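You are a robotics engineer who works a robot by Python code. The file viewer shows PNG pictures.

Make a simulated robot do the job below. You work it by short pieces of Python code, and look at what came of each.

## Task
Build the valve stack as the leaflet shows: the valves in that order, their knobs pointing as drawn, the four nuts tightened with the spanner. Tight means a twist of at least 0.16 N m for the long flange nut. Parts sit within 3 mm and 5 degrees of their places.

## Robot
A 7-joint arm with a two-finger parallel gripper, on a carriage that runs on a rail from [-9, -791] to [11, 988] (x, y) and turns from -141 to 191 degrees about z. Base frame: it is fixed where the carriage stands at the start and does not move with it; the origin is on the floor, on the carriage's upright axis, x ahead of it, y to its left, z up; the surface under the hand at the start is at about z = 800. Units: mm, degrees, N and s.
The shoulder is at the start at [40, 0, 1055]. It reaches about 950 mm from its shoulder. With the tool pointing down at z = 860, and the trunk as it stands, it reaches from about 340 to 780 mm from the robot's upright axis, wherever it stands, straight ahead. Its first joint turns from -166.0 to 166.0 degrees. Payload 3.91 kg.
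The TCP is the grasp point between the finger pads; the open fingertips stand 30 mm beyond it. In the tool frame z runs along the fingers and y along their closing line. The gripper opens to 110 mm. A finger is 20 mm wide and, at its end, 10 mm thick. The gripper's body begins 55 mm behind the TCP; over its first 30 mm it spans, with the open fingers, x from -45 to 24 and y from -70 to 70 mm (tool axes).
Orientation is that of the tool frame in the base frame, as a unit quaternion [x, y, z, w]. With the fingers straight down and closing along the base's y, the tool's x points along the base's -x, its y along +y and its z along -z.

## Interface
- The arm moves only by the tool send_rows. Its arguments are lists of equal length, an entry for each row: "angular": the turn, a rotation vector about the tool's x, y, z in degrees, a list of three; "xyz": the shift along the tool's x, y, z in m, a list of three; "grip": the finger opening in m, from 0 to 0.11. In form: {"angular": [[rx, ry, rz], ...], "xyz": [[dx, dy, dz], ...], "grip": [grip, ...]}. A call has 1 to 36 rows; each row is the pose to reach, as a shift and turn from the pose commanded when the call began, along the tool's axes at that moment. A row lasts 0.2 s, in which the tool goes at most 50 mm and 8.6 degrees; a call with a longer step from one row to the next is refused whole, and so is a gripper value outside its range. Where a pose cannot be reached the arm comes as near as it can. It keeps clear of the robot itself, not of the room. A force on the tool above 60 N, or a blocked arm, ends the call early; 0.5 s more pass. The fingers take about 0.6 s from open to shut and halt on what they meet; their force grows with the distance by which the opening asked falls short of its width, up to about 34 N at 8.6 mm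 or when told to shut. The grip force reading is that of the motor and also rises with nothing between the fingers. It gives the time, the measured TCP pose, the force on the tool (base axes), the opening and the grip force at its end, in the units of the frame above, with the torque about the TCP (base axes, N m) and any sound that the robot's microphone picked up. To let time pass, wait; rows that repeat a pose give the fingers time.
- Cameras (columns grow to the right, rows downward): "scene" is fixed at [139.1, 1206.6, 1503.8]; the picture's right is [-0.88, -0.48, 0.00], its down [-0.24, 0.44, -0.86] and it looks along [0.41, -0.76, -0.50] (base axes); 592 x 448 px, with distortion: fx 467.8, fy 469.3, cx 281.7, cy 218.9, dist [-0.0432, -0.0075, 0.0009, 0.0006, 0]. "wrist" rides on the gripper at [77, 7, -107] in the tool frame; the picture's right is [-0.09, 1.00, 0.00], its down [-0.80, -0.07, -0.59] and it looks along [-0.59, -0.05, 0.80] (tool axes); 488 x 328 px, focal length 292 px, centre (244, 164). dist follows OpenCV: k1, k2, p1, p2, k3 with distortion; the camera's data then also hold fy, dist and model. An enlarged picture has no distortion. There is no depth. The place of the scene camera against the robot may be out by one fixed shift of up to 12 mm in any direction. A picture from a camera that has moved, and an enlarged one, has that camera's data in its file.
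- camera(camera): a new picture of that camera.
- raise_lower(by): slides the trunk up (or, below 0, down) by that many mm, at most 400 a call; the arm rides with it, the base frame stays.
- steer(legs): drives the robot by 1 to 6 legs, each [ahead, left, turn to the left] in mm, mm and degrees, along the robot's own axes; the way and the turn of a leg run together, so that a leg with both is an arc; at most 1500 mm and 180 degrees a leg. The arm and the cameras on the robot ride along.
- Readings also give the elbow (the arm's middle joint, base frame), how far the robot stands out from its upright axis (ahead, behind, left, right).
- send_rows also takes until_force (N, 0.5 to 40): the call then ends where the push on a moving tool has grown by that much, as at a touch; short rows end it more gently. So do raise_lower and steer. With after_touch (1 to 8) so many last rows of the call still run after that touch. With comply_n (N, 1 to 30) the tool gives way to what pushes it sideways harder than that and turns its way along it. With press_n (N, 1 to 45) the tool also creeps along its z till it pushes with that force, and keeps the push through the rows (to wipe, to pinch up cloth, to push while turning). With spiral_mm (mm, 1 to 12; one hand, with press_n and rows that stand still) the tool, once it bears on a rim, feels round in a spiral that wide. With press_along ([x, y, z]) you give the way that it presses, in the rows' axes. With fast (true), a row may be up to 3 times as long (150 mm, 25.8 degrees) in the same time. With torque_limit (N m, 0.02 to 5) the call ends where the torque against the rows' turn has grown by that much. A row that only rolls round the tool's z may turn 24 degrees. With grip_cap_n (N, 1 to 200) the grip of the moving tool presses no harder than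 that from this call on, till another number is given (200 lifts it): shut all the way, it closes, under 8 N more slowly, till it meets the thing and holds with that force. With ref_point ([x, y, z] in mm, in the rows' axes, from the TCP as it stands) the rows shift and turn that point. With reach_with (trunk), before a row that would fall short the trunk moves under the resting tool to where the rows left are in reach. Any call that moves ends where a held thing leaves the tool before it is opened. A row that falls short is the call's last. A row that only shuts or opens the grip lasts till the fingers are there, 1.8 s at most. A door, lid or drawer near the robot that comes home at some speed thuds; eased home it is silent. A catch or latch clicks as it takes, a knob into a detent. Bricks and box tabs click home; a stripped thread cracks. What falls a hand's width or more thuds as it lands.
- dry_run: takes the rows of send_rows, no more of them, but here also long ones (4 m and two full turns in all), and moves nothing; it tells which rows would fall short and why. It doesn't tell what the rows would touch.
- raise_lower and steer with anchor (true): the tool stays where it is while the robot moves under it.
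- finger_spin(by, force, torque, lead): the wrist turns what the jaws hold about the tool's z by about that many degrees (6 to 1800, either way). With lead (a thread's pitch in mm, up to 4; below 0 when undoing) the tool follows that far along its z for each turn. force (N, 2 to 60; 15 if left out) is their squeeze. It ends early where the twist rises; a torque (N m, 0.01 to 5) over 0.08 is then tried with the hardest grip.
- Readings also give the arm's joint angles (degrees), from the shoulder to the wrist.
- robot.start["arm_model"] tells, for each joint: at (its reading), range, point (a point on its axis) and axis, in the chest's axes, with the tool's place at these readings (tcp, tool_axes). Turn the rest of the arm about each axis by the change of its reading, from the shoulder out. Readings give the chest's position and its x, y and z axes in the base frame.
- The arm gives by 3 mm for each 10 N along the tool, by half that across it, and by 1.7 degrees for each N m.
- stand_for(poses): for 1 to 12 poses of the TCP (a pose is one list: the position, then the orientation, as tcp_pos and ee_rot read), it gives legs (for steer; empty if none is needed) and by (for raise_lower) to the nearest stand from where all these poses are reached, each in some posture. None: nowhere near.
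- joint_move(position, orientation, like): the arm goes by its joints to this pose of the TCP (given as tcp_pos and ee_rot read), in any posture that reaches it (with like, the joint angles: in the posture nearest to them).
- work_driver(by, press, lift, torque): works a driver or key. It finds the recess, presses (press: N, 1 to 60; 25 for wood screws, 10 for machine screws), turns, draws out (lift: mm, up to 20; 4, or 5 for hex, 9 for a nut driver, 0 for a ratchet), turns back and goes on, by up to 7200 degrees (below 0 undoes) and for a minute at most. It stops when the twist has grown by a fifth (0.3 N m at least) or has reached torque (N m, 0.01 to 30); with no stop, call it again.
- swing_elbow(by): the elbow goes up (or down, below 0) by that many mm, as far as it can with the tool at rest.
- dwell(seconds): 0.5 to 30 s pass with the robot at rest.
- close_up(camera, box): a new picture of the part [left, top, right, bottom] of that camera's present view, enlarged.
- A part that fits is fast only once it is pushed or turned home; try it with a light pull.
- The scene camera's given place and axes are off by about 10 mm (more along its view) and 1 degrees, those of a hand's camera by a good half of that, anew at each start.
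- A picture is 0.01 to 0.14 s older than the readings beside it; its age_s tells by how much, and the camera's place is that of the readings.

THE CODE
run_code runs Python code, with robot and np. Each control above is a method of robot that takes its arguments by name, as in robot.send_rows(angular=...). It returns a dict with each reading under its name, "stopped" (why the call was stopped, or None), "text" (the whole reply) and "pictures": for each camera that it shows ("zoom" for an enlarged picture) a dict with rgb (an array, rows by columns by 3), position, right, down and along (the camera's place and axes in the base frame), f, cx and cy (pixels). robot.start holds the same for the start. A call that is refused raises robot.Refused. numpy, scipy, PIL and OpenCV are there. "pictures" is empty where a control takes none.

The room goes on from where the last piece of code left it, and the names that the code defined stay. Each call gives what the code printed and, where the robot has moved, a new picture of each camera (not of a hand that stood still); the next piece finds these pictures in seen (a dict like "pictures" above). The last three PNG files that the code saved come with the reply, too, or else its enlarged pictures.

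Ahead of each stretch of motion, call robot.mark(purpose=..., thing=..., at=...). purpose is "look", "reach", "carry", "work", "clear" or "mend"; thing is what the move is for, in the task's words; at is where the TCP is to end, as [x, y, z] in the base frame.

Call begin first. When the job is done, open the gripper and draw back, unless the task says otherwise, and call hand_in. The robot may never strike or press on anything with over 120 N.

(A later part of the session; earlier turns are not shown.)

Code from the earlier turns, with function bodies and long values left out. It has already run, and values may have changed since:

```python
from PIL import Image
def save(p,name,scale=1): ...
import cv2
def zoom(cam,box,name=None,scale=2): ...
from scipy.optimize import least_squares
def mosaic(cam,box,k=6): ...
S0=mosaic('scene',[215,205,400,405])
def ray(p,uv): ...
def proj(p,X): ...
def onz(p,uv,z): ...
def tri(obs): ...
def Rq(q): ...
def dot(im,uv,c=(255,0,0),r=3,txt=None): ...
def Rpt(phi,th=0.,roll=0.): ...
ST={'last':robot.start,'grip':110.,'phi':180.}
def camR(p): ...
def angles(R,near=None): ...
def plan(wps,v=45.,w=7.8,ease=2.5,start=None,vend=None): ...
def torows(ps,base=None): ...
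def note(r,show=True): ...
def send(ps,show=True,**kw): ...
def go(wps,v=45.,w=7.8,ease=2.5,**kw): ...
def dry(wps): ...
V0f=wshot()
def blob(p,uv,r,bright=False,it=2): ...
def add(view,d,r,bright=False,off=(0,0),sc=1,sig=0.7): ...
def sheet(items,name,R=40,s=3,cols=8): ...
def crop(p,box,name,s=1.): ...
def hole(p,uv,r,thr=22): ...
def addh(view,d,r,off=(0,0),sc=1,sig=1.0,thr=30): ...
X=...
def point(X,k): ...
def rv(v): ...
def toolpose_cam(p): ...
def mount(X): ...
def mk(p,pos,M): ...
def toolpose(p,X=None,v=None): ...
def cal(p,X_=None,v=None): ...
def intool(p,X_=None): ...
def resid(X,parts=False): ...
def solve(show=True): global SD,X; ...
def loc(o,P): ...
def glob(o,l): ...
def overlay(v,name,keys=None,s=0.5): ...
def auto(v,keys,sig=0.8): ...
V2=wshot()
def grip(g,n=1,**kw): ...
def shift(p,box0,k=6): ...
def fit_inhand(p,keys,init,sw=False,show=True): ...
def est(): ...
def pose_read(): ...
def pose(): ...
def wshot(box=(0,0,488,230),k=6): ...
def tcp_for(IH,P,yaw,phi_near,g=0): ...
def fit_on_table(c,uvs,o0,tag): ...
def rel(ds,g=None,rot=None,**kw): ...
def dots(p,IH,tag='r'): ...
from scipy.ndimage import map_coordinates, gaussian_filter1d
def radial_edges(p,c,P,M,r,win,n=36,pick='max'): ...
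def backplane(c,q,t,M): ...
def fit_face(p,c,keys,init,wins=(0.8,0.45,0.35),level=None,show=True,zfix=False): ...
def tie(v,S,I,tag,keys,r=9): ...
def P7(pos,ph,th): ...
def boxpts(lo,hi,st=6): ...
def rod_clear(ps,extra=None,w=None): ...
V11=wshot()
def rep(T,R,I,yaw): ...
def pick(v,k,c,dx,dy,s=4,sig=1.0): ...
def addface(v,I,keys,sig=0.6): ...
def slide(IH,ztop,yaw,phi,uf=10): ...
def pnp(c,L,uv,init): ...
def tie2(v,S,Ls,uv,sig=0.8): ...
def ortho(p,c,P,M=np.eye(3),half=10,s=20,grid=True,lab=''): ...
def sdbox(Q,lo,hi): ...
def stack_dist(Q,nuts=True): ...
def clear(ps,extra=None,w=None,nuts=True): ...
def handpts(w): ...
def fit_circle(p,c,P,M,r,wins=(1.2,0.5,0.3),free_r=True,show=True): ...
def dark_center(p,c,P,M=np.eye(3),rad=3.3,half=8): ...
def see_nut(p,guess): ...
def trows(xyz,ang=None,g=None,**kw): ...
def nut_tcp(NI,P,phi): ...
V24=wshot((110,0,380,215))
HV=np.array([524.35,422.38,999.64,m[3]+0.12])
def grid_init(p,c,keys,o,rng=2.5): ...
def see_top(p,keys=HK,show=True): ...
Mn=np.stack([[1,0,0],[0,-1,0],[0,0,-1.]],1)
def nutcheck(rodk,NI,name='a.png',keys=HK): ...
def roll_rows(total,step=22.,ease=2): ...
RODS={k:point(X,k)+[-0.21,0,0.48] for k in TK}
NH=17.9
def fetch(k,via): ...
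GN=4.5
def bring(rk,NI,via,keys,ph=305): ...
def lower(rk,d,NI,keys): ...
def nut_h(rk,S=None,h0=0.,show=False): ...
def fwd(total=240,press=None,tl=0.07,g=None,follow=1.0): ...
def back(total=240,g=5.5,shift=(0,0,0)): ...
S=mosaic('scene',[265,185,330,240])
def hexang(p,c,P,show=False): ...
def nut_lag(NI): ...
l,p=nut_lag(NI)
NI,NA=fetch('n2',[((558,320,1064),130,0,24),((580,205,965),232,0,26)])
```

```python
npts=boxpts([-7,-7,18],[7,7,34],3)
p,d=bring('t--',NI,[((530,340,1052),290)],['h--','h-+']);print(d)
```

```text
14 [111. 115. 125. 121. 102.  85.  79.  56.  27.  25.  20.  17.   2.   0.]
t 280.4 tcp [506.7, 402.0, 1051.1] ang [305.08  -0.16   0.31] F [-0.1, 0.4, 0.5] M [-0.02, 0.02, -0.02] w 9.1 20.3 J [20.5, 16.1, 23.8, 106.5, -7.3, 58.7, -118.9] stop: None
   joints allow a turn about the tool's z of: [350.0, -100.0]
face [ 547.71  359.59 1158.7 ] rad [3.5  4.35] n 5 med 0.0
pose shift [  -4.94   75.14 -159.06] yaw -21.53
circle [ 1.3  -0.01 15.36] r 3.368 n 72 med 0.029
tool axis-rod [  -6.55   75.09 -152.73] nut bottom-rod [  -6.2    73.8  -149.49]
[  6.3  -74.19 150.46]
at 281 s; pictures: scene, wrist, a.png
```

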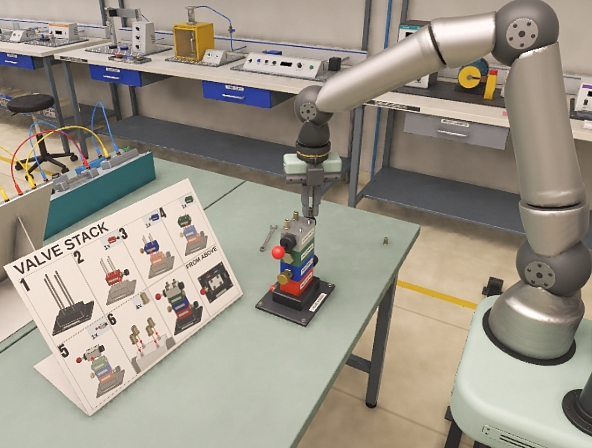

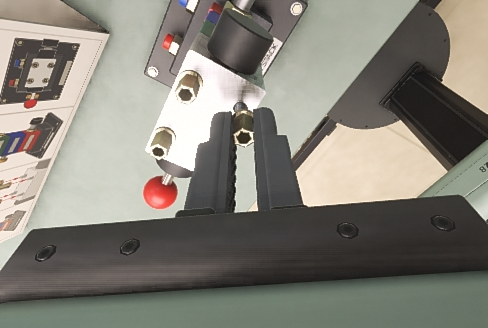

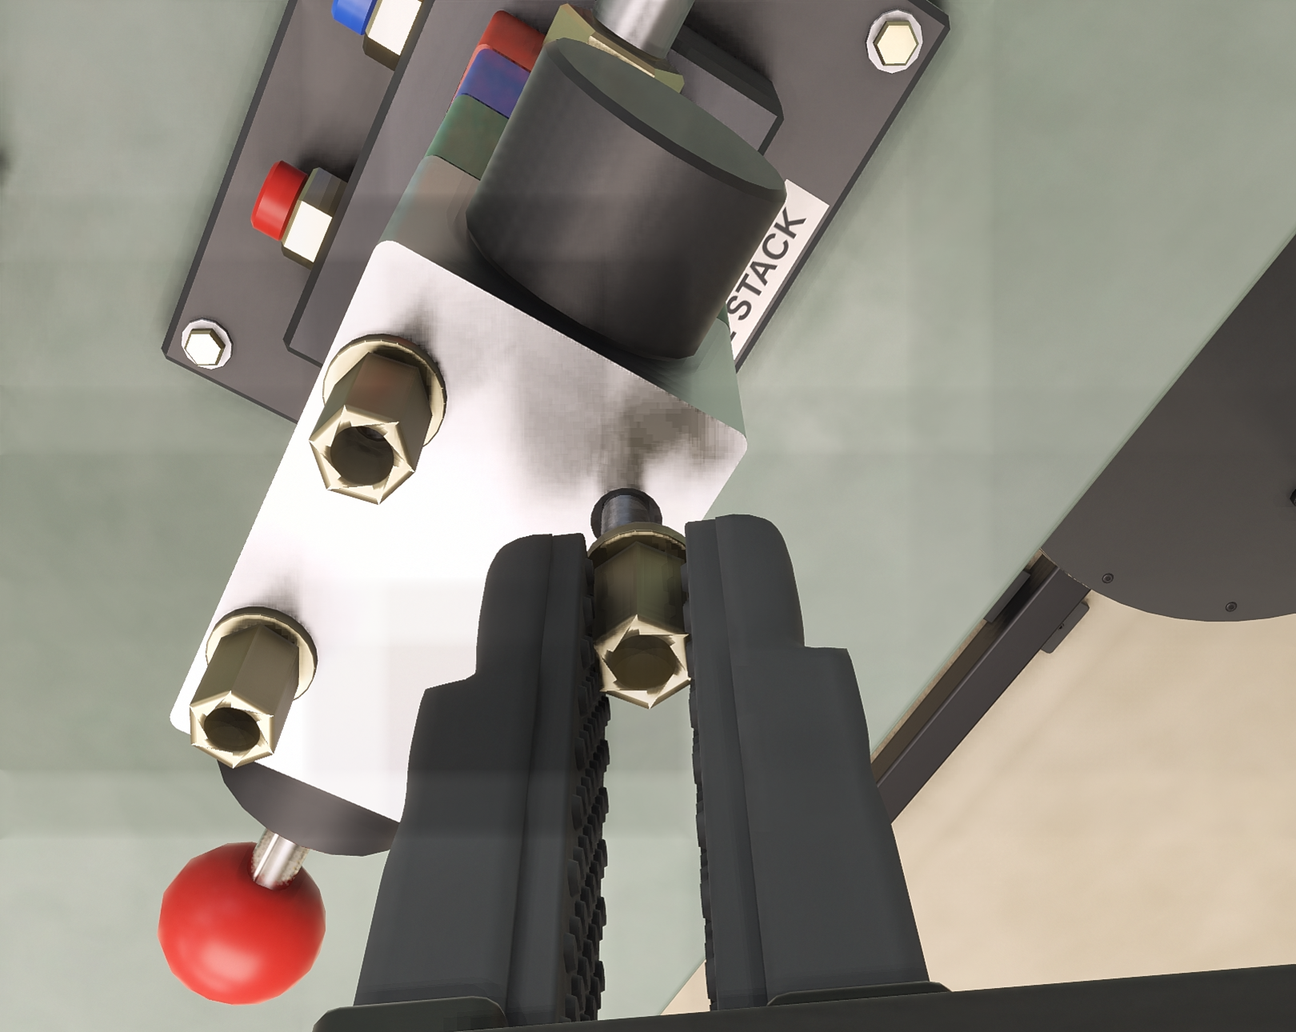

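```python
def see_top2(p,nuts,holes=(),show=True,T0=None):
    T,R=toolpose(p);ct,cM=mount(X);Xl={'pat':X['pat'],'o_h':HV}
    F=[(np.r_[RODS[k][:2],HV[2]+NH],3.38) for k in nuts]+[(point(Xl,k),4.45) for k in holes]
    cam=lambda x:mk(p,T+x[:3]+rv([0,0,x[3]])@R@ct,rv([0,0,x[3]])@R@cM)
    c=cam(np.zeros(4));ds=np.array([dark_center(p,c,P,half=7.5)-P for P,r in F[:len(nuts)]])
    x=np.r_[-np.median(ds,0),0]
    for win in(0.7,0.45,0.3,0.25):
        c=cam(x);E=[radial_edges(p,c,P,np.eye(3),r,win if r<4 else min(win,.45),n=48)[0] for P,r in F]
        def f(x):
            c=cam(x)
            return np.concatenate([(np.linalg.norm(backplane(c,q,P,np.eye(3))[:,:2],axis=1)-r)/0.05 for q,(P,r) in zip(E,F) if len(q)]+[x/[1,1,0.7,0.15]])
        s=least_squares(f,x,loss='cauchy');x=s.x
    c=cam(x)
    if show:
        print('pose shift',x,'n',len(s.fun),'med',round(np.median(abs(s.fun))*0.05,3))
        ims=[]
        for P,r in F:
            im=ortho(p,c,P,half=7,s=25);cv2.circle(im,(175,175),int(r*25),(0,255,255),1);ims.append(im)
        Image.fromarray(np.hstack(ims)).save('c.png')
    return T+x[:3],rv([0,0,x[3]])@R,c
def offs(p,rk,NI,nuts,holes):
    T,R,c=see_top2(p,nuts,holes);n,_=fit_circle(p,intool(p),NI,Mn,3.38,wins=(0.8,0.5,0.3))
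    nb=T+R@(n-NA*NH)-RODS[rk];ax=T+R@[0,0,36.5]-RODS[rk];print('tool axis-rod',ax,'nut bottom-rod',nb)
    ST['est']=(T,R);ST['est_t']=ST['last']['t'];return nb,ax,n
nb,ax,n=offs(p,'t--',NI,['t++','t+-'],['h--'])
```

```text
pose shift [-0.46 -0.5  -0.55 -0.04] n 138 med 0.03
circle [ 1.3  -0.01 15.36] r 3.368 n 72 med 0.029
tool axis-rod [-2.1  -0.49  5.78] nut bottom-rod [-1.31 -1.56  9.02]
at 281 s; pictures: c.png
```

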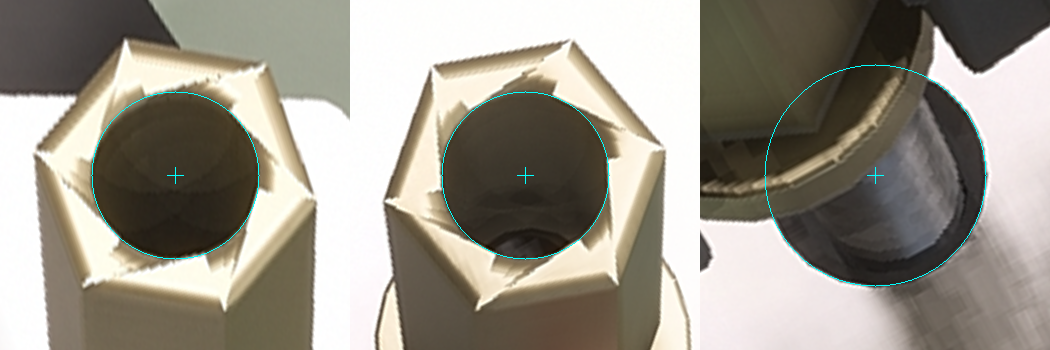

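```python
def lower(rk,d,NI,nuts,holes):
    z0=-d[2];zs=list(np.linspace(0,z0-1.5,4)[1:-1])+list(np.arange(z0-1.5,z0+6.6,1.15))
    r=rel([(d[0],d[1],-z) for z in zs],until_force=3.5)
    p=wshot((110,0,380,215));out=offs(p,rk,NI,nuts,holes)
    S=mosaic('scene',[265,185,330,240]);save(S,'b.png',2.5);print('height',nut_h(rk,S));return out
nb,ax,n=lower('t--',-nb,NI,['t++','t+-'],[])
```

```text
t 283.5 tcp [507.8, 403.4, 1037.7] ang [305.08  -0.16   0.31] F [1.7, -0.2, 0.2] M [0.04, 0.05, 0.03] w 9.1 20.2 J [20.1, 17.3, 23.6, 107.3, -7.9, 57.0, -118.1] stop: stopped in row 10: the force on the tool changed by as much as was asked; the commanded pose now lies on the row's line, as far along as the tool got
   joints allow a turn about the tool's z of: [350.0, -100.0] | stopped in row 10: the force on the tool changed by as much as was asked; the commanded pose now lies on the row's line, as far along as the tool got
pose shift [-0.41 -0.21 -0.3   0.01] n 100 med 0.023
circle [ 1.4  -0.02 15.36] r 3.366 n 72 med 0.024
tool axis-rod [-0.72  1.   -7.41] nut bottom-rod [ 0.14 -0.14 -4.17]
height (np.float64(3.55), 91)
at 284 s; pictures: scene, wrist, c.png, b.png
```

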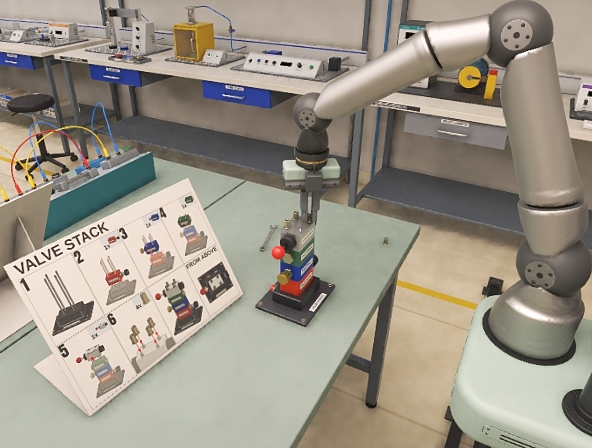

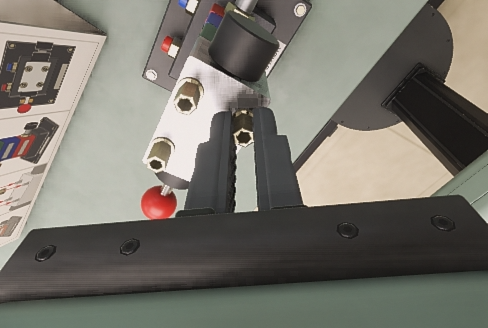

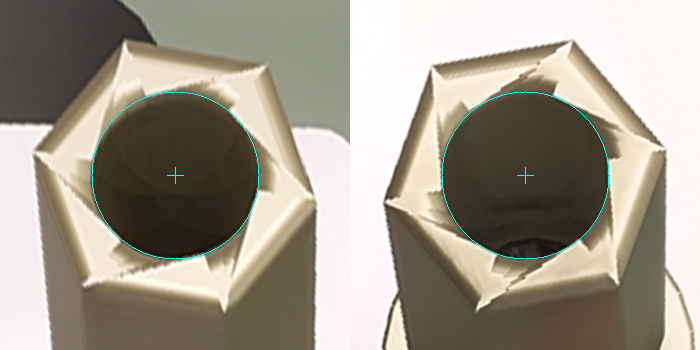

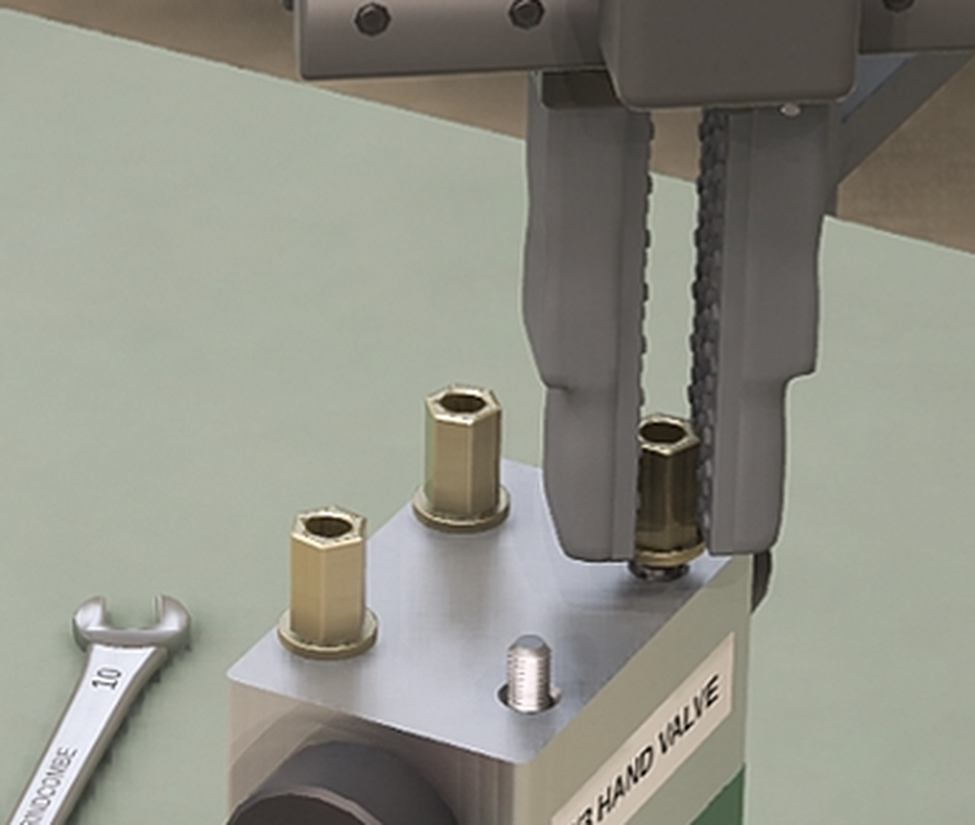

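```python
def fwd(total=240,press=None,tl=0.07,g=None,follow=0.6,about=(0,0)):
    a=roll_rows(total);ph=ST['phi'];kw=dict(torque_limit=tl)
    if press: kw['press_n']=press;a=[0]+a
    P=np.r_[about,0.]
    r=trows([P-rv([0,0,x])@P+[0,0,0 if press else follow*x/360] for x in a],[(0,0,x) for x in a],g=g,**kw);ST['phi']=angles(Rq(r['ee_rot']),ph-total/2)[0];return r
def run_down(rk,n,ph0=305.):
    ST['phi']=ph0
    about=n[:2]*[1,0] if abs(n[0])>0.4 else np.zeros(2)
    r=fwd(240,press=3,tl=0.12,about=about);assert not r['stopped']
    R=pose()[1];r=back(shift=R@np.r_[about,0]+[0,0,max(0,17.8-n[2])]);h=nut_h(rk)[0];print(h)
    for i in range(5):
        r=fwd()
        if r['stopped'] or i==4: break
        r=back();h2=nut_h(rk)[0];print(h2);assert h2<h-0.3 and max(abs(np.array(r['wrist_force'])))<7;h=h2
    return r
robot.mark(purpose='work',thing='long flange nut',at=[509,402,1036])
r=run_down('t--',n)
l,p=nut_lag(np.array([0,0,19.]));save(p,'a.png',2)
S=mosaic('scene',[265,185,330,240]);save(S,'b.png',2.5)
```

```text
t 286.9 tcp [508.6, 400.9, 1036.3] ang [424.84   0.06   0.1 ] F [-2.0, -1.6, 2.6] M [-0.08, 0.11, 0.0] w 9.1 19.9 J [-12.9, 16.8, -15.9, 107.2, 5.6, 56.7, 109.8] stop: None
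   joints allow a turn about the tool's z of: [70.0, -340.0]
t 291.0 tcp [509.4, 401.7, 1035.7] ang [-54.77  -0.11   0.2 ] F [-2.6, -0.5, 0.3] M [-0.07, 0.01, 0.0] w 9.2 16.7 J [19.1, 17.4, 22.2, 106.9, -7.6, 57.2, -118.8] stop: None
   joints allow a turn about the tool's z of: [350.0, -100.0]
2.8
t 293.9 tcp [508.6, 403.8, 1036.2] ang [425.19  -0.1    0.06] F [-1.4, -0.6, -0.2] M [0.02, -0.01, 0.0] w 9.2 16.0 J [-13.6, 16.9, -16.4, 106.9, 5.7, 57.1, 109.6] stop: None
   joints allow a turn about the tool's z of: [110.0, -340.0]
t 297.8 tcp [509.1, 400.4, 1037.1] ang [-54.67  -0.2   -0.11] F [-3.2, 0.1, -0.2] M [-0.06, 0.03, -0.02] w 9.2 15.6 J [18.3, 17.4, 21.4, 106.8, -7.5, 57.3, -119.1] stop: None
   joints allow a turn about the tool's z of: [350.0, -100.0]
2.1
t 300.8 tcp [509.4, 404.0, 1035.8] ang [424.93   0.09   0.35] F [-2.2, 1.7, 2.4] M [-0.04, 0.05, 0.04] w 9.2 15.4 J [-14.1, 17.2, -17.0, 106.8, 6.1, 57.2, 109.4] stop: None
   joints allow a turn about the tool's z of: [110.0, -340.0]
t 304.7 tcp [509.7, 401.1, 1035.8] ang [-54.62  -0.1   -0.05] F [-3.5, -0.5, 0.9] M [0.0, 0.03, 0.0] w 9.2 15.6 J [18.2, 17.5, 21.2, 106.9, -7.3, 57.1, -119.3] stop: None
   joints allow a turn about the tool's z of: [350.0, -100.0]
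1.45
t 307.7 tcp [509.4, 402.7, 1035.5] ang [425.09  -0.03   0.16] F [-1.6, 2.4, 0.1] M [0.09, -0.01, 0.0] w 9.2 15.7 J [-14.4, 17.2, -17.4, 106.9, 6.2, 57.1, 109.2] stop: None
   joints allow a turn about the tool's z of: [110.0, -340.0]
t 311.8 tcp [509.6, 401.5, 1035.7] ang [-55.03   0.05  -0.1 ] F [-1.0, -0.6, 0.5] M [0.01, 0.04, 0.0] w 9.2 15.9 J [17.9, 17.4, 20.9, 107.0, -7.3, 57.0, -118.9] stop: None
   joints allow a turn about the tool's z of: [350.0, -100.0]
0.8
t 314.8 tcp [508.7, 404.0, 1034.3] ang [424.93   0.16   0.04] F [-0.7, 2.8, 0.6] M [-0.02, 0.06, -0.01] w 9.2 15.7 J [-14.7, 17.1, -17.8, 107.1, 6.3, 56.8, 109.2] stop: None
   joints allow a turn about the tool's z of: [110.0, -340.0]
t 318.8 tcp [509.1, 403.1, 1035.8] ang [-54.51   0.25   0.26] F [-0.4, -0.4, 1.1] M [0.03, 0.07, 0.01] w 9.2 15.4 J [17.7, 17.2, 20.6, 107.4, -7.2, 56.4, -119.4] stop: None
   joints allow a turn about the tool's z of: [350.0, -100.0]
0.15
t 321.9 tcp [508.4, 402.5, 1034.0] ang [436.51   0.3    0.2 ] F [0.5, 1.1, 0.9] M [-0.02, -0.04, -0.01] w 9.2 15.8 J [-13.1, 17.1, -16.0, 107.1, 6.1, 56.8, 97.9] stop: stopped in row 13: the torque grew by the amount asked; the commanded pose is now the measured one
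   joints allow a turn about the tool's z of: [80.0, -330.0] | stopped in row 13: the torque grew by the amount asked; the commanded pose is now the measured one
at 322 s; pictures: scene, wrist, a.png, b.png
```

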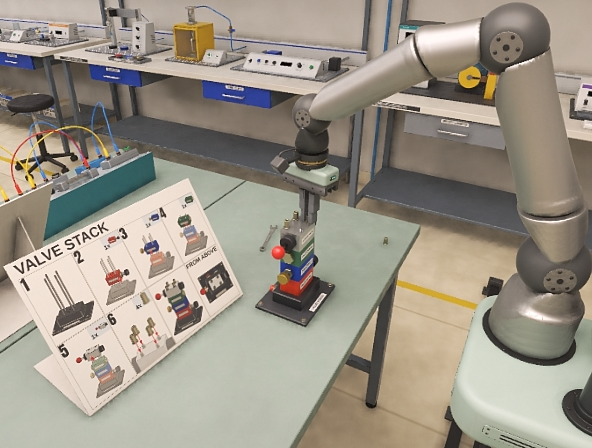

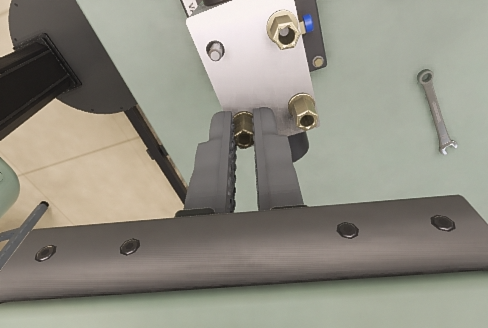

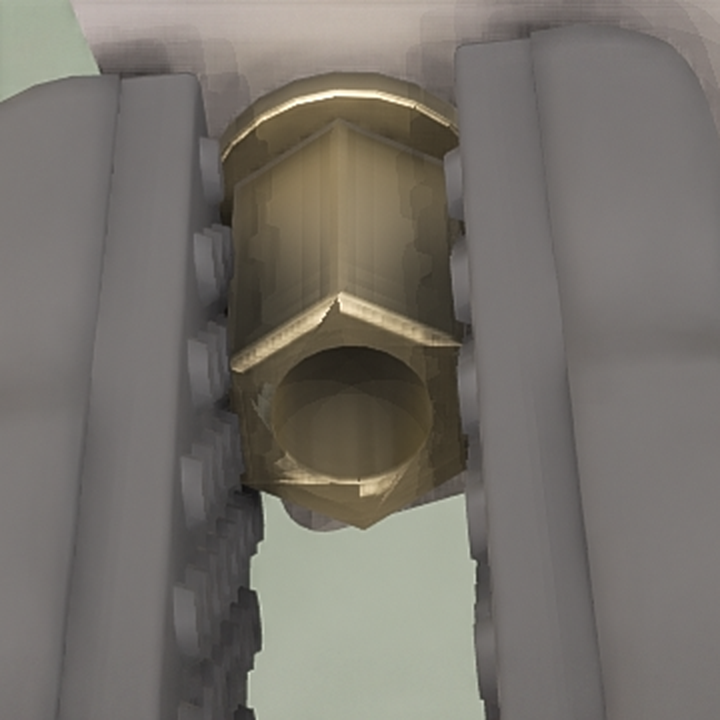

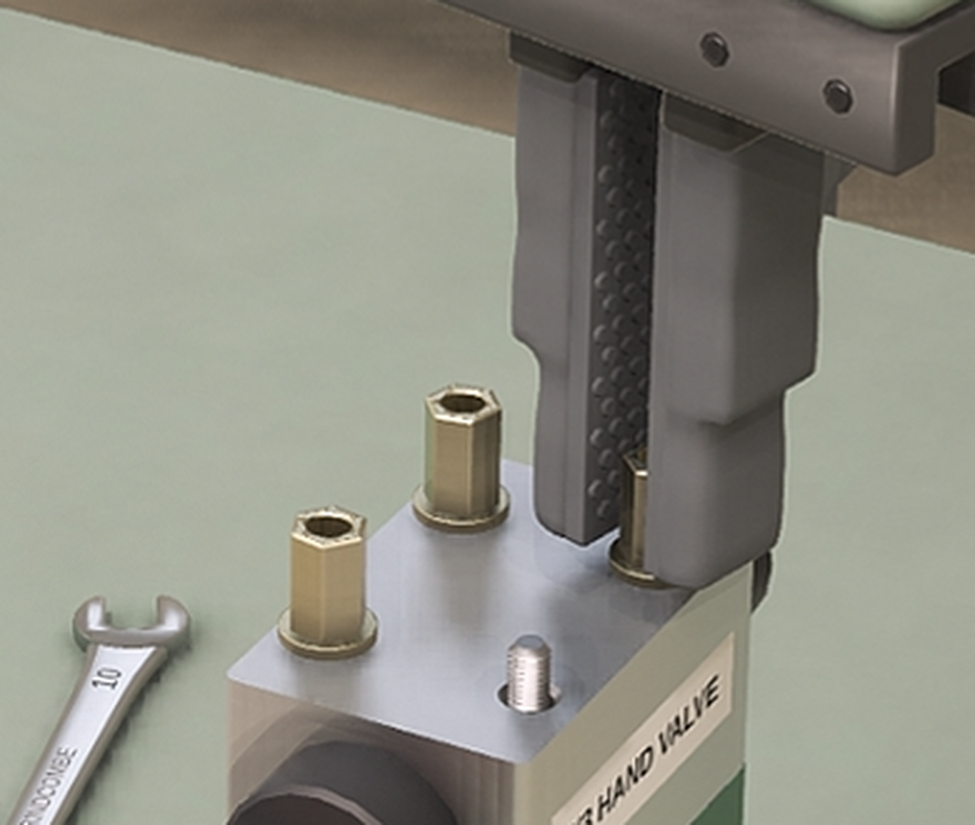

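```python
robot.mark(purpose='clear',thing='long flange nut',at=[509,402,1062])
grip(18);ST['phi']=76.5
NI,NA=fetch('n1',[((480,300,1062),140,0,24),((420,122,965),236,0,26)])
```

```text
t 322.4 tcp [508.5, 402.5, 1034.1] ang [76.77  0.54  0.31] F [0.1, 0.5, -0.6] M [0.0, 0.0, -0.02] w 18.3 0.1 J [-13.1, 17.1, -16.0, 107.1, 6.0, 56.8, 97.7] stop: None
   mean force: [-0.21, -0.49, 0.05] | joints allow a turn about the tool's z of: [80.0, -330.0]
26 [  3.  13.  14.  14.  18.  26.  34.  36.  42.  52.  64.  78.  90. 104. 118. 132. 144. 155. 168. 179. 190. 202. 215. 223. 220. 220.]
t 328.1 tcp [412.2, 96.0, 873.9] ang [255.3    0.11  -0.23] F [0.6, -0.2, 0.6] M [-0.01, 0.03, 0.01] w 25.0 0.1 J [40.5, 33.3, 0.8, 111.2, -1.2, 35.6, -114.1] stop: None
   joints allow a turn about the tool's z of: [340.0, -110.0]
circle [412.7  95.6 817.4] r 3.365 n 72 med 0.013
t 330.3 tcp [414.4, 93.5, 835.7] ang [254.89  -0.16  -0.02] F [-0.1, 0.2, -0.7] M [0.01, 0.05, 0.0] w 9.3 17.2 J [41.2, 38.2, 1.3, 110.6, -1.0, 31.3, -114.1] stop: None
   mean force: [-0.3, 0.19, 0.1] | joints allow a turn about the tool's z of: [340.0, -110.0]
circle [414.9   94.63 817.4 ] r 3.359 n 72 med 0.015
nut top in tool [-1.76 -0.02 17.65] [-0. -0. -1.]
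at 330 s; pictures: scene, wrist, a.png
```

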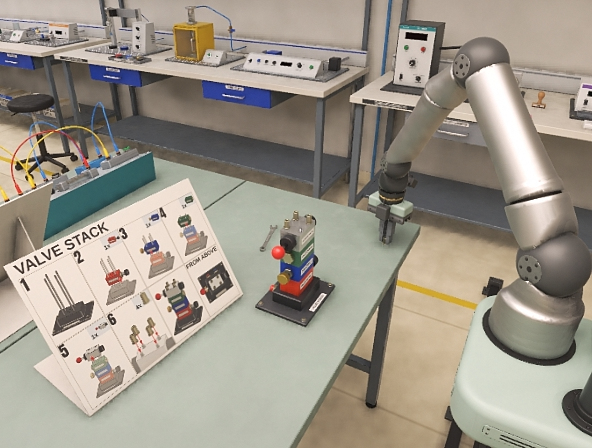

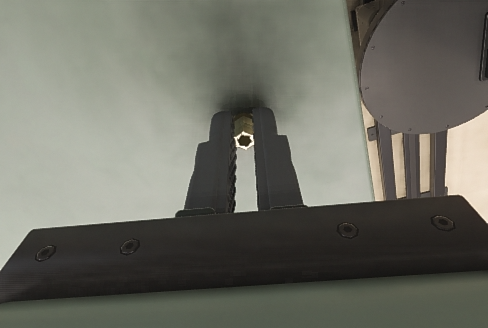

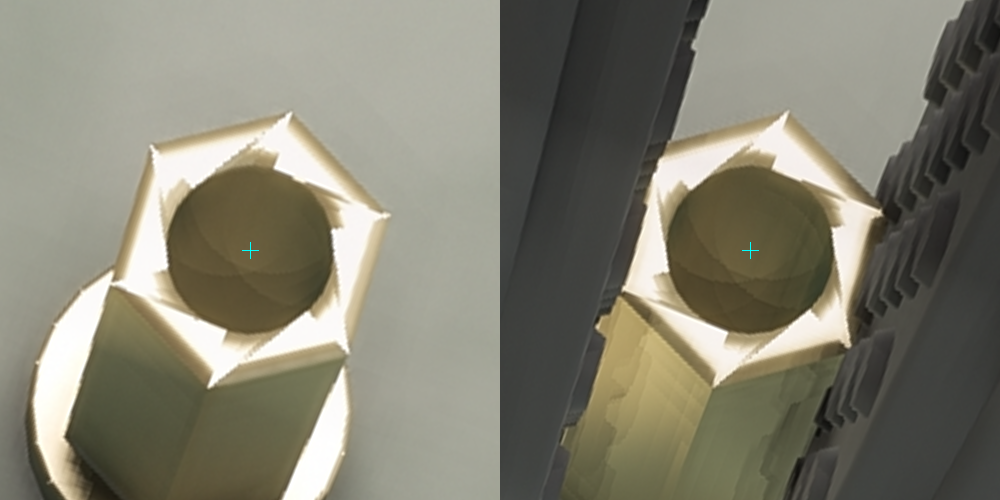

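```python
def bring(rk,NI,via,nuts,holes,ph=305):
    rod=RODS[rk];hov=nut_tcp(NI,rod+[0,0,7+NH],ph);T,R=pose();p0=angles(R)[0]
    wp=[(T+[0,0,55],p0+2,0,GN)]+[(v[0],v[1],0,GN) for v in via]+[(hov+[-4,-3,22],ph,0,GN),(hov,ph,0,GN)]
    ps,_=plan(wp,v=40,ease=3.5);cl=clear(ps,npts,10);print(len(ps),cl);assert cl[:-2].min()>=8
    robot.mark(purpose='carry',thing='long flange nut',at=[float(a) for a in hov-[0,0,11]])
    r=go(wp,v=40,ease=3.5);assert not r['stopped']
    note(robot.dwell(seconds=0.5),False)
    p=wshot((110,0,380,215));save(p,'a.png',0.7);return p,offs(p,rk,NI,nuts,holes)
npts=boxpts([-9,-7,18],[7,7,36],3)
p,(nb,ax,n)=bring('t-+',NI,[((462,350,1045),288)],['t+-','t++'],['h-+'])
def scene_bore(S,P0):
    c=cal(S);g=cv2.GaussianBlur(cv2.cvtColor(S['rgb'],cv2.COLOR_RGB2GRAY).astype(np.float32),(0,0),0.6)
    a=np.linspace(0,2*np.pi,48,endpoint=False);cr=np.c_[np.cos(a),np.sin(a),0*a];best=(-1e9,)
    for dz in np.arange(-3,3,0.05):
        for dx in np.arange(-1.5,1.5,0.1):
            P=P0+[0,0,dz]+dx*c['right'];f=lambda r:map_coordinates(g,(proj(c,P+cr*r)[:,::-1]-.5).T,order=1)
            s=(f(4.1)-f(2.7)).mean()
            if s>best[0]: best=(s,round(dx,2),round(dz,2))
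    return best
S=mosaic('scene',[265,180,330,240]);save(S,'b.png',2.5);T,R=pose()
print('held',scene_bore(S,T+R@n),[scene_bore(S,np.r_[RODS[k][:2],HV[2]+NH]) for k in['t++','t--']])
```

```text
16 [216. 218. 224. 221. 192. 160. 131. 107.  81.  52.  34.  20.  15.  19.   3.   0.]
t 333.9 tcp [509.2, 442.1, 1050.2] ang [305.08   0.11  -0.2 ] F [0.5, -0.2, 0.8] M [0.01, 0.0, -0.03] w 9.3 20.3 J [14.6, 16.7, 23.1, 105.6, -7.7, 59.3, -113.6] stop: None
   joints allow a turn about the tool's z of: [300.0, -110.0]
pose shift [-0.62  0.05  0.95 -0.05] n 140 med 0.033
circle [-1.77  0.   17.65] r 3.36 n 72 med 0.024
tool axis-rod [-0.34 -0.41  6.48] nut bottom-rod [-1.35  0.98  7.42]
held (np.float32(86.28411), np.float64(-0.3), np.float64(-0.9)) [(np.float32(117.8476), np.float64(-0.5), np.float64(-0.6)), (np.float32(54.68642), np.float64(-0.5), np.float64(-0.5))]
at 334 s; pictures: scene, wrist, a.png, c.png, b.png
```

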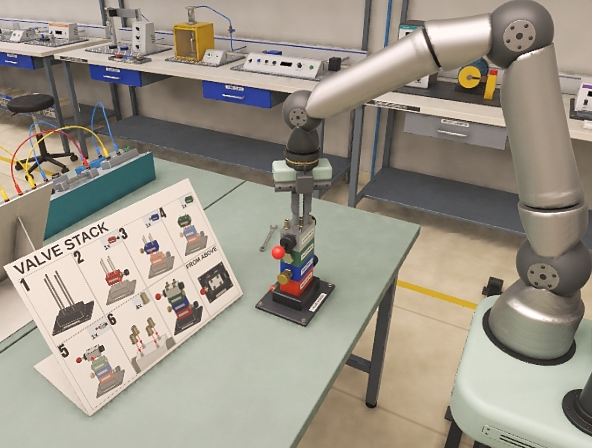

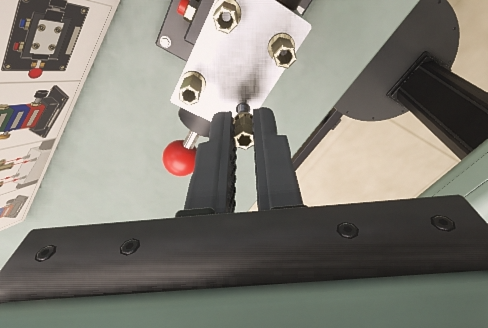

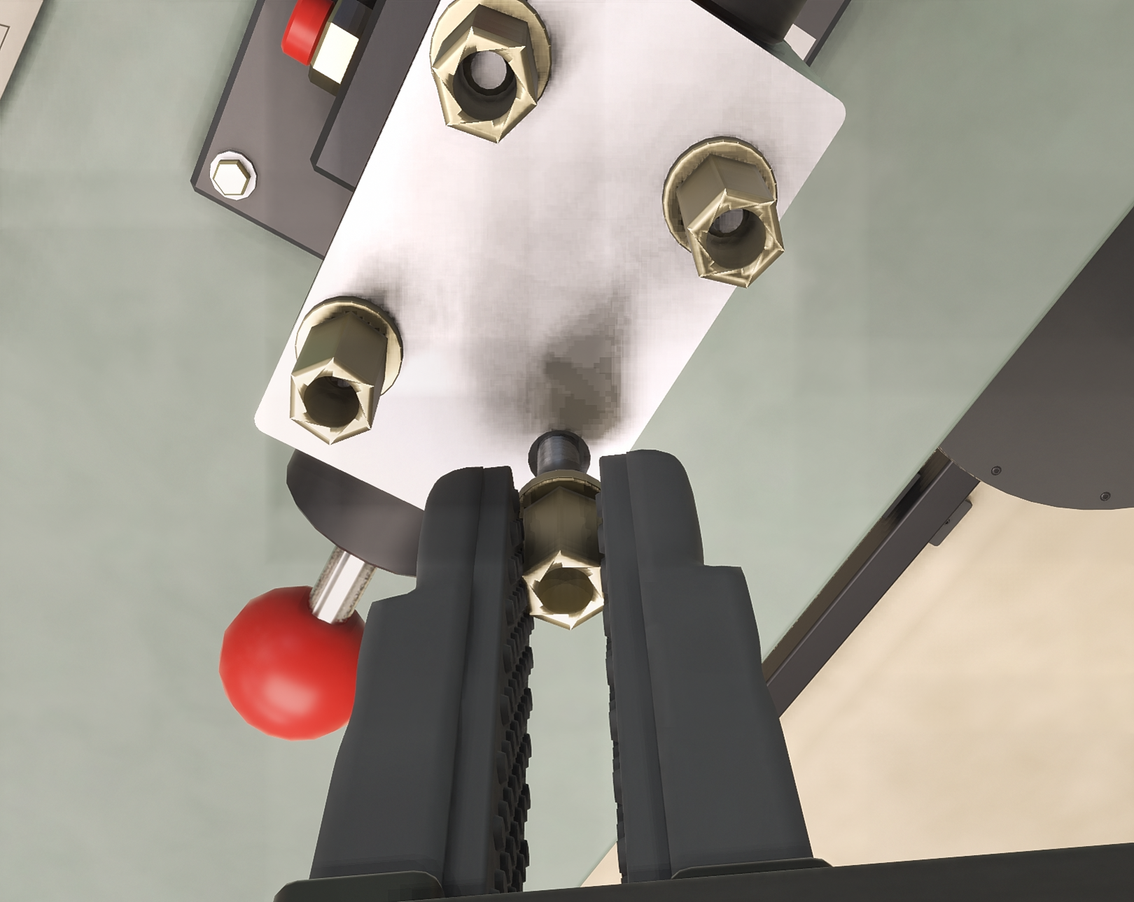

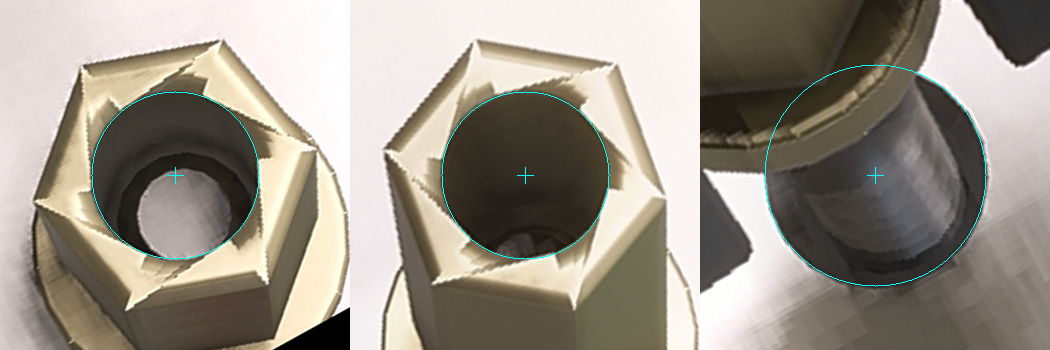

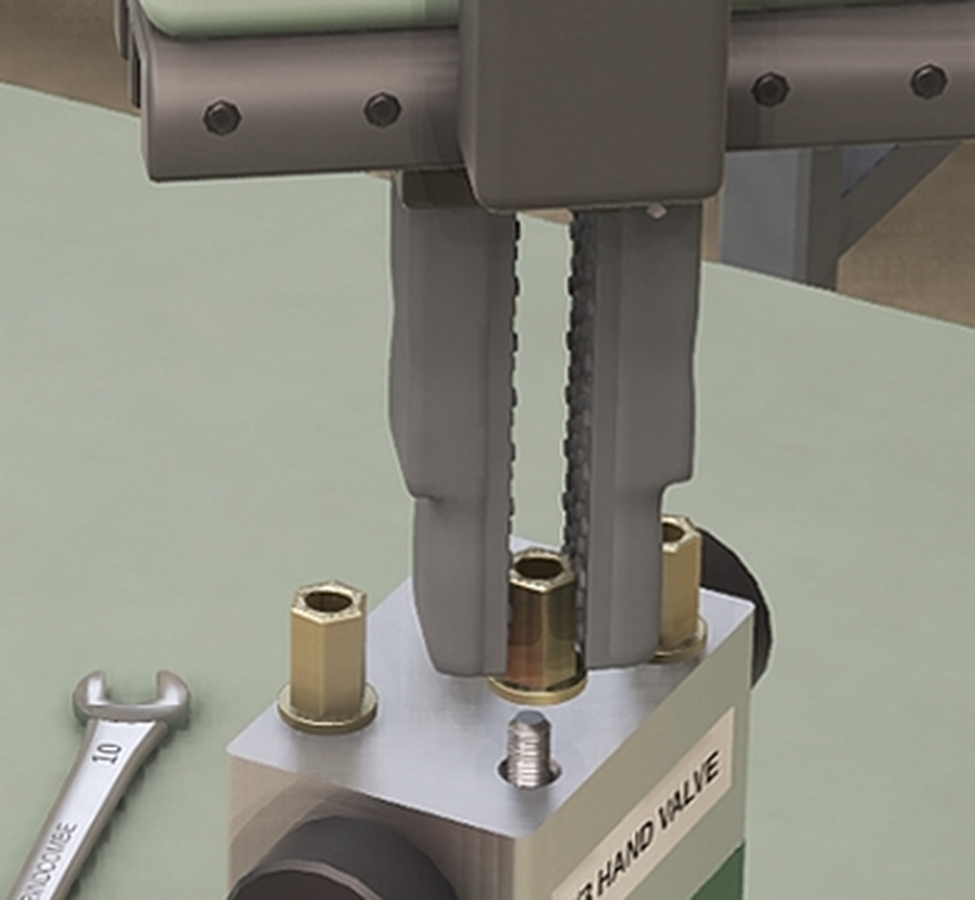

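```python
NI=np.array([-1.92,0,17.9])
nb,ax,n=lower('t-+',-nb+[0.1,-0.12,0.2],NI,['t+-','t++'],[])
assert nb[2]<-3.5 and np.linalg.norm(nb[:2])<0.6
robot.mark(purpose='work',thing='long flange nut',at=[509,442,1036])
r=run_down('t-+',n)
l,p=nut_lag(np.array([0,0,19.]));save(p,'a.png',2)
S=mosaic('scene',[265,185,330,240]);save(S,'b.png',2.5)
```

```text
t 336.8 tcp [511.3, 442.4, 1038.4] ang [305.23   0.11  -0.2 ] F [0.0, -0.4, 0.4] M [0.02, 0.02, 0.0] w 9.3 19.8 J [14.5, 17.7, 22.9, 106.2, -8.1, 57.8, -113.4] stop: stopped in row 9: the force on the tool changed by as much as was asked; the commanded pose now lies on the row's line, as far along as the tool got
   joints allow a turn about the tool's z of: [300.0, -110.0] | stopped in row 9: the force on the tool changed by as much as was asked; the commanded pose now lies on the row's line, as far along as the tool got
pose shift [-0.53 -0.89  1.59 -0.06] n 100 med 0.017
circle [-1.68  0.02 17.9 ] r 3.371 n 72 med 0.022
tool axis-rod [ 0.99 -1.5  -4.91] nut bottom-rod [ 0.02 -0.21 -4.21]
height (np.float64(3.4), 92)
t 340.2 tcp [509.2, 444.7, 1038.4] ang [424.58  -0.32  -0.07] F [-3.6, -2.6, 3.0] M [-0.05, 0.05, 0.02] w 9.3 20.3 J [-18.3, 17.2, -15.8, 106.2, 5.2, 57.5, 115.8] stop: None
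   joints allow a turn about the tool's z of: [60.0, -350.0]
t 344.3 tcp [508.9, 443.1, 1037.1] ang [-55.18  -0.05   0.1 ] F [-0.7, -0.9, -0.5] M [0.0, 0.01, 0.01] w 9.3 16.4 J [14.4, 17.6, 22.8, 106.5, -8.0, 57.3, -113.1] stop: None
   joints allow a turn about the tool's z of: [300.0, -110.0]
2.8
t 347.3 tcp [508.5, 443.7, 1037.4] ang [424.84  -0.22  -0.13] F [0.3, -0.1, -0.4] M [0.06, 0.04, 0.0] w 9.4 16.4 J [-18.5, 17.2, -16.2, 106.5, 5.3, 57.2, 115.4] stop: None
   joints allow a turn about the tool's z of: [60.0, -350.0]
t 351.0 tcp [509.1, 443.7, 1035.8] ang [-55.18   0.    -0.26] F [-3.1, -1.1, -0.1] M [0.02, 0.04, 0.01] w 9.4 15.6 J [13.8, 17.8, 22.2, 106.5, -8.0, 57.3, -113.0] stop: None
   joints allow a turn about the tool's z of: [300.0, -110.0]
2.1
t 354.0 tcp [508.9, 442.9, 1034.5] ang [424.68  -0.23   0.28] F [-4.2, -0.2, -0.3] M [-0.07, 0.06, 0.0] w 9.4 15.9 J [-18.8, 17.5, -16.7, 106.4, 5.8, 57.3, 115.0] stop: None
   joints allow a turn about the tool's z of: [60.0, -350.0]
t 358.1 tcp [508.7, 442.7, 1034.9] ang [-55.03   0.21  -0.15] F [-0.2, -0.3, -0.8] M [0.0, -0.02, 0.0] w 9.4 15.1 J [13.6, 17.7, 22.0, 106.7, -8.0, 57.1, -113.1] stop: None
   joints allow a turn about the tool's z of: [300.0, -110.0]
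1.4
t 361.1 tcp [508.7, 442.8, 1034.4] ang [424.84  -0.19   0.12] F [-0.9, -0.7, -3.0] M [-0.02, -0.02, 0.03] w 9.4 15.2 J [-19.0, 17.4, -16.9, 106.6, 5.8, 57.1, 114.8] stop: None
   joints allow a turn about the tool's z of: [60.0, -350.0]
t 365.0 tcp [511.0, 442.3, 1035.2] ang [-54.77  -0.1   -0.05] F [-3.1, -1.2, 1.2] M [-0.02, 0.06, 0.01] w 9.4 15.3 J [13.5, 17.8, 21.8, 106.6, -7.8, 57.2, -113.6] stop: None
   joints allow a turn about the tool's z of: [300.0, -110.0]
0.8
t 367.9 tcp [509.8, 442.5, 1034.4] ang [424.93   0.06   0.1 ] F [-1.1, -0.1, 0.0] M [-0.09, -0.02, 0.02] w 9.4 15.3 J [-19.1, 17.4, -17.1, 106.7, 6.1, 56.9, 114.5] stop: None
   joints allow a turn about the tool's z of: [60.0, -350.0]
t 371.9 tcp [508.9, 443.0, 1035.4] ang [-55.03   0.    -0.26] F [-2.4, -1.1, 0.7] M [-0.01, 0.02, 0.05] w 9.4 15.6 J [13.4, 17.8, 21.7, 106.6, -7.8, 57.2, -113.2] stop: None
   joints allow a turn about the tool's z of: [300.0, -110.0]
0.15
t 375.0 tcp [509.1, 442.8, 1035.1] ang [436.19   0.    -0.  ] F [-0.4, 1.2, 0.2] M [0.02, -0.06, -0.06] w 9.4 15.3 J [-17.5, 17.3, -15.2, 106.7, 5.4, 56.8, 103.8] stop: stopped in row 13: the torque grew by the amount asked; the commanded pose is now the measured one
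   joints allow a turn about the tool's z of: [120.0, -330.0] | stopped in row 13: the torque grew by the amount asked; the commanded pose is now the measured one
at 375 s; pictures: scene, wrist, c.png, a.png, b.png
```

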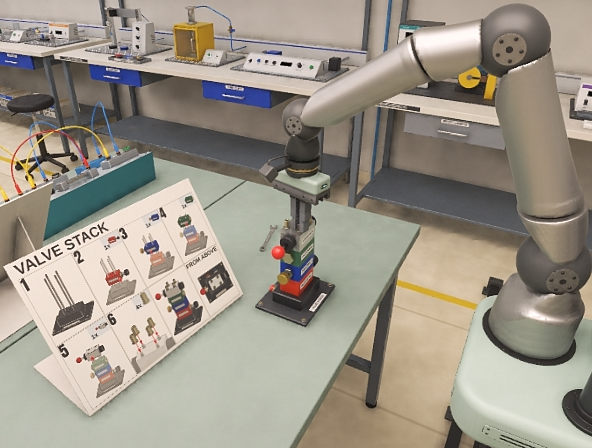

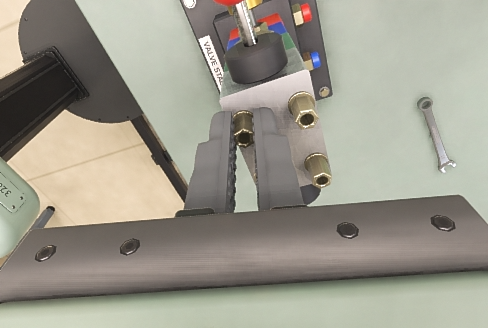

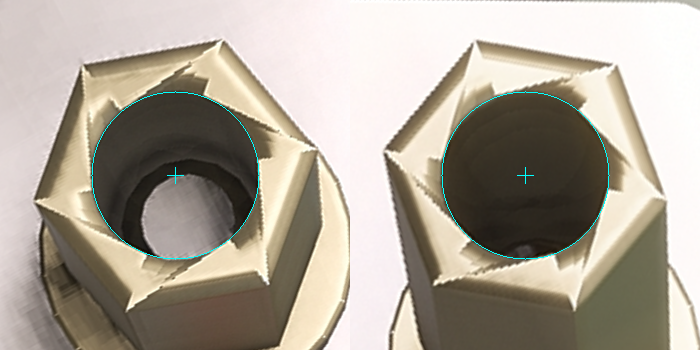

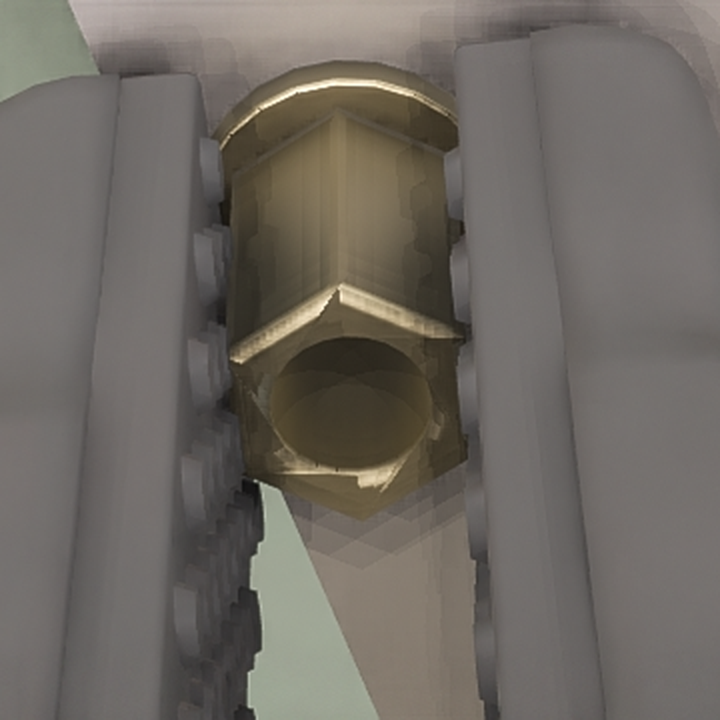

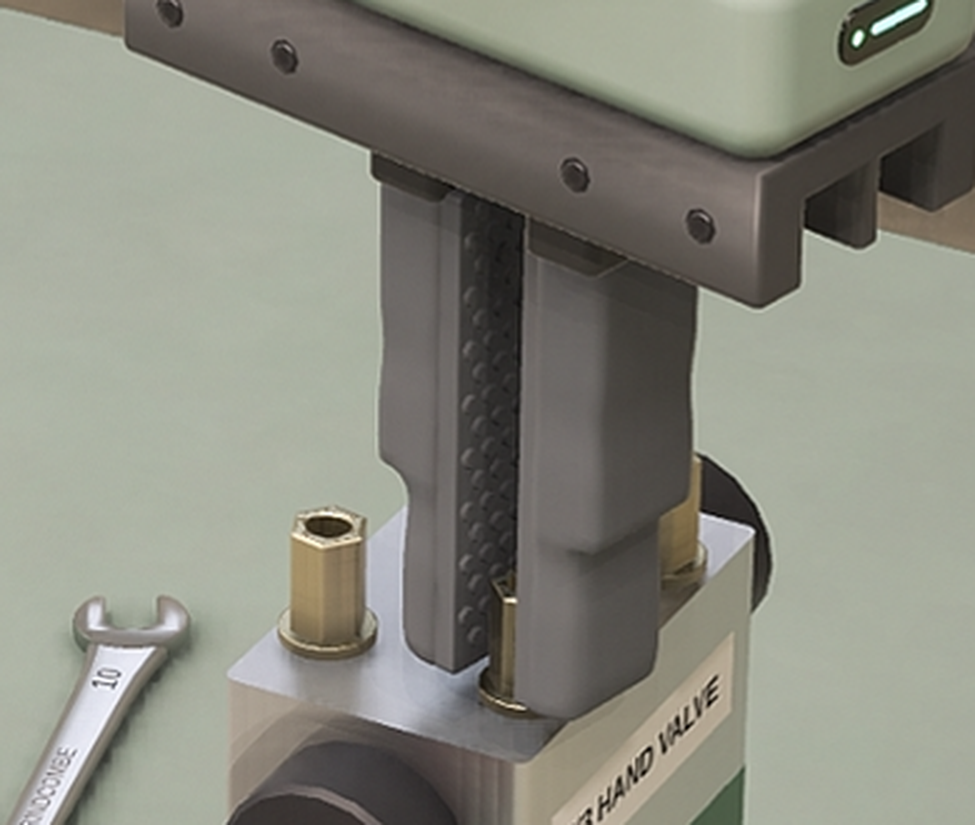

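```python
c11=cal(V11,X,'V11');c2=cal(V2,X,'V2');ring=X['p_ring'];print(ring)
def orthoR(p,c,P,ang,hx,hy,s):
    M=rv([0,0,ang]);nx,ny=int(2*hx*s),int(2*hy*s)
    U,Vv=np.meshgrid((np.arange(nx)+.5)/s-hx,hy-(np.arange(ny)+.5)/s);uv=proj(c,np.asarray(P)+U.reshape(-1,1)*M[:,0]+Vv.reshape(-1,1)*M[:,1])-.5
    return cv2.remap(p['rgb'],uv[:,0].reshape(ny,nx).astype(np.float32),uv[:,1].reshape(ny,nx).astype(np.float32),cv2.INTER_CUBIC)
ang=-70.;u=rv([0,0,ang])[:,0];mid=np.r_[ring[:2],805]+u*60
ims=[orthoR(p,c,mid,ang,75,17,10) for p,c in[(V11,c11),(V0f,cal(V0f,X,'V0')),(S0,cal(S0)),(V24,see_top(V24,show=False)[2])]]
for im in ims:
    for x in range(150,1500,100): cv2.line(im,(x,165),(x,175),(0,255,255),1)
Image.fromarray(np.vstack(ims)).save('a.png')
im=orthoR(V2,c2,ring,ang,12,12,35);cv2.circle(im,(420,420),int(5.77*35),(0,255,255),1);Image.fromarray(im).save('b.png')
S=mosaic('scene',[250,215,295,260]);save(S,'c.png',3.5)
```

```text
[696.21 288.58 807.09]
at 375 s; pictures: a.png, b.png, c.png
```

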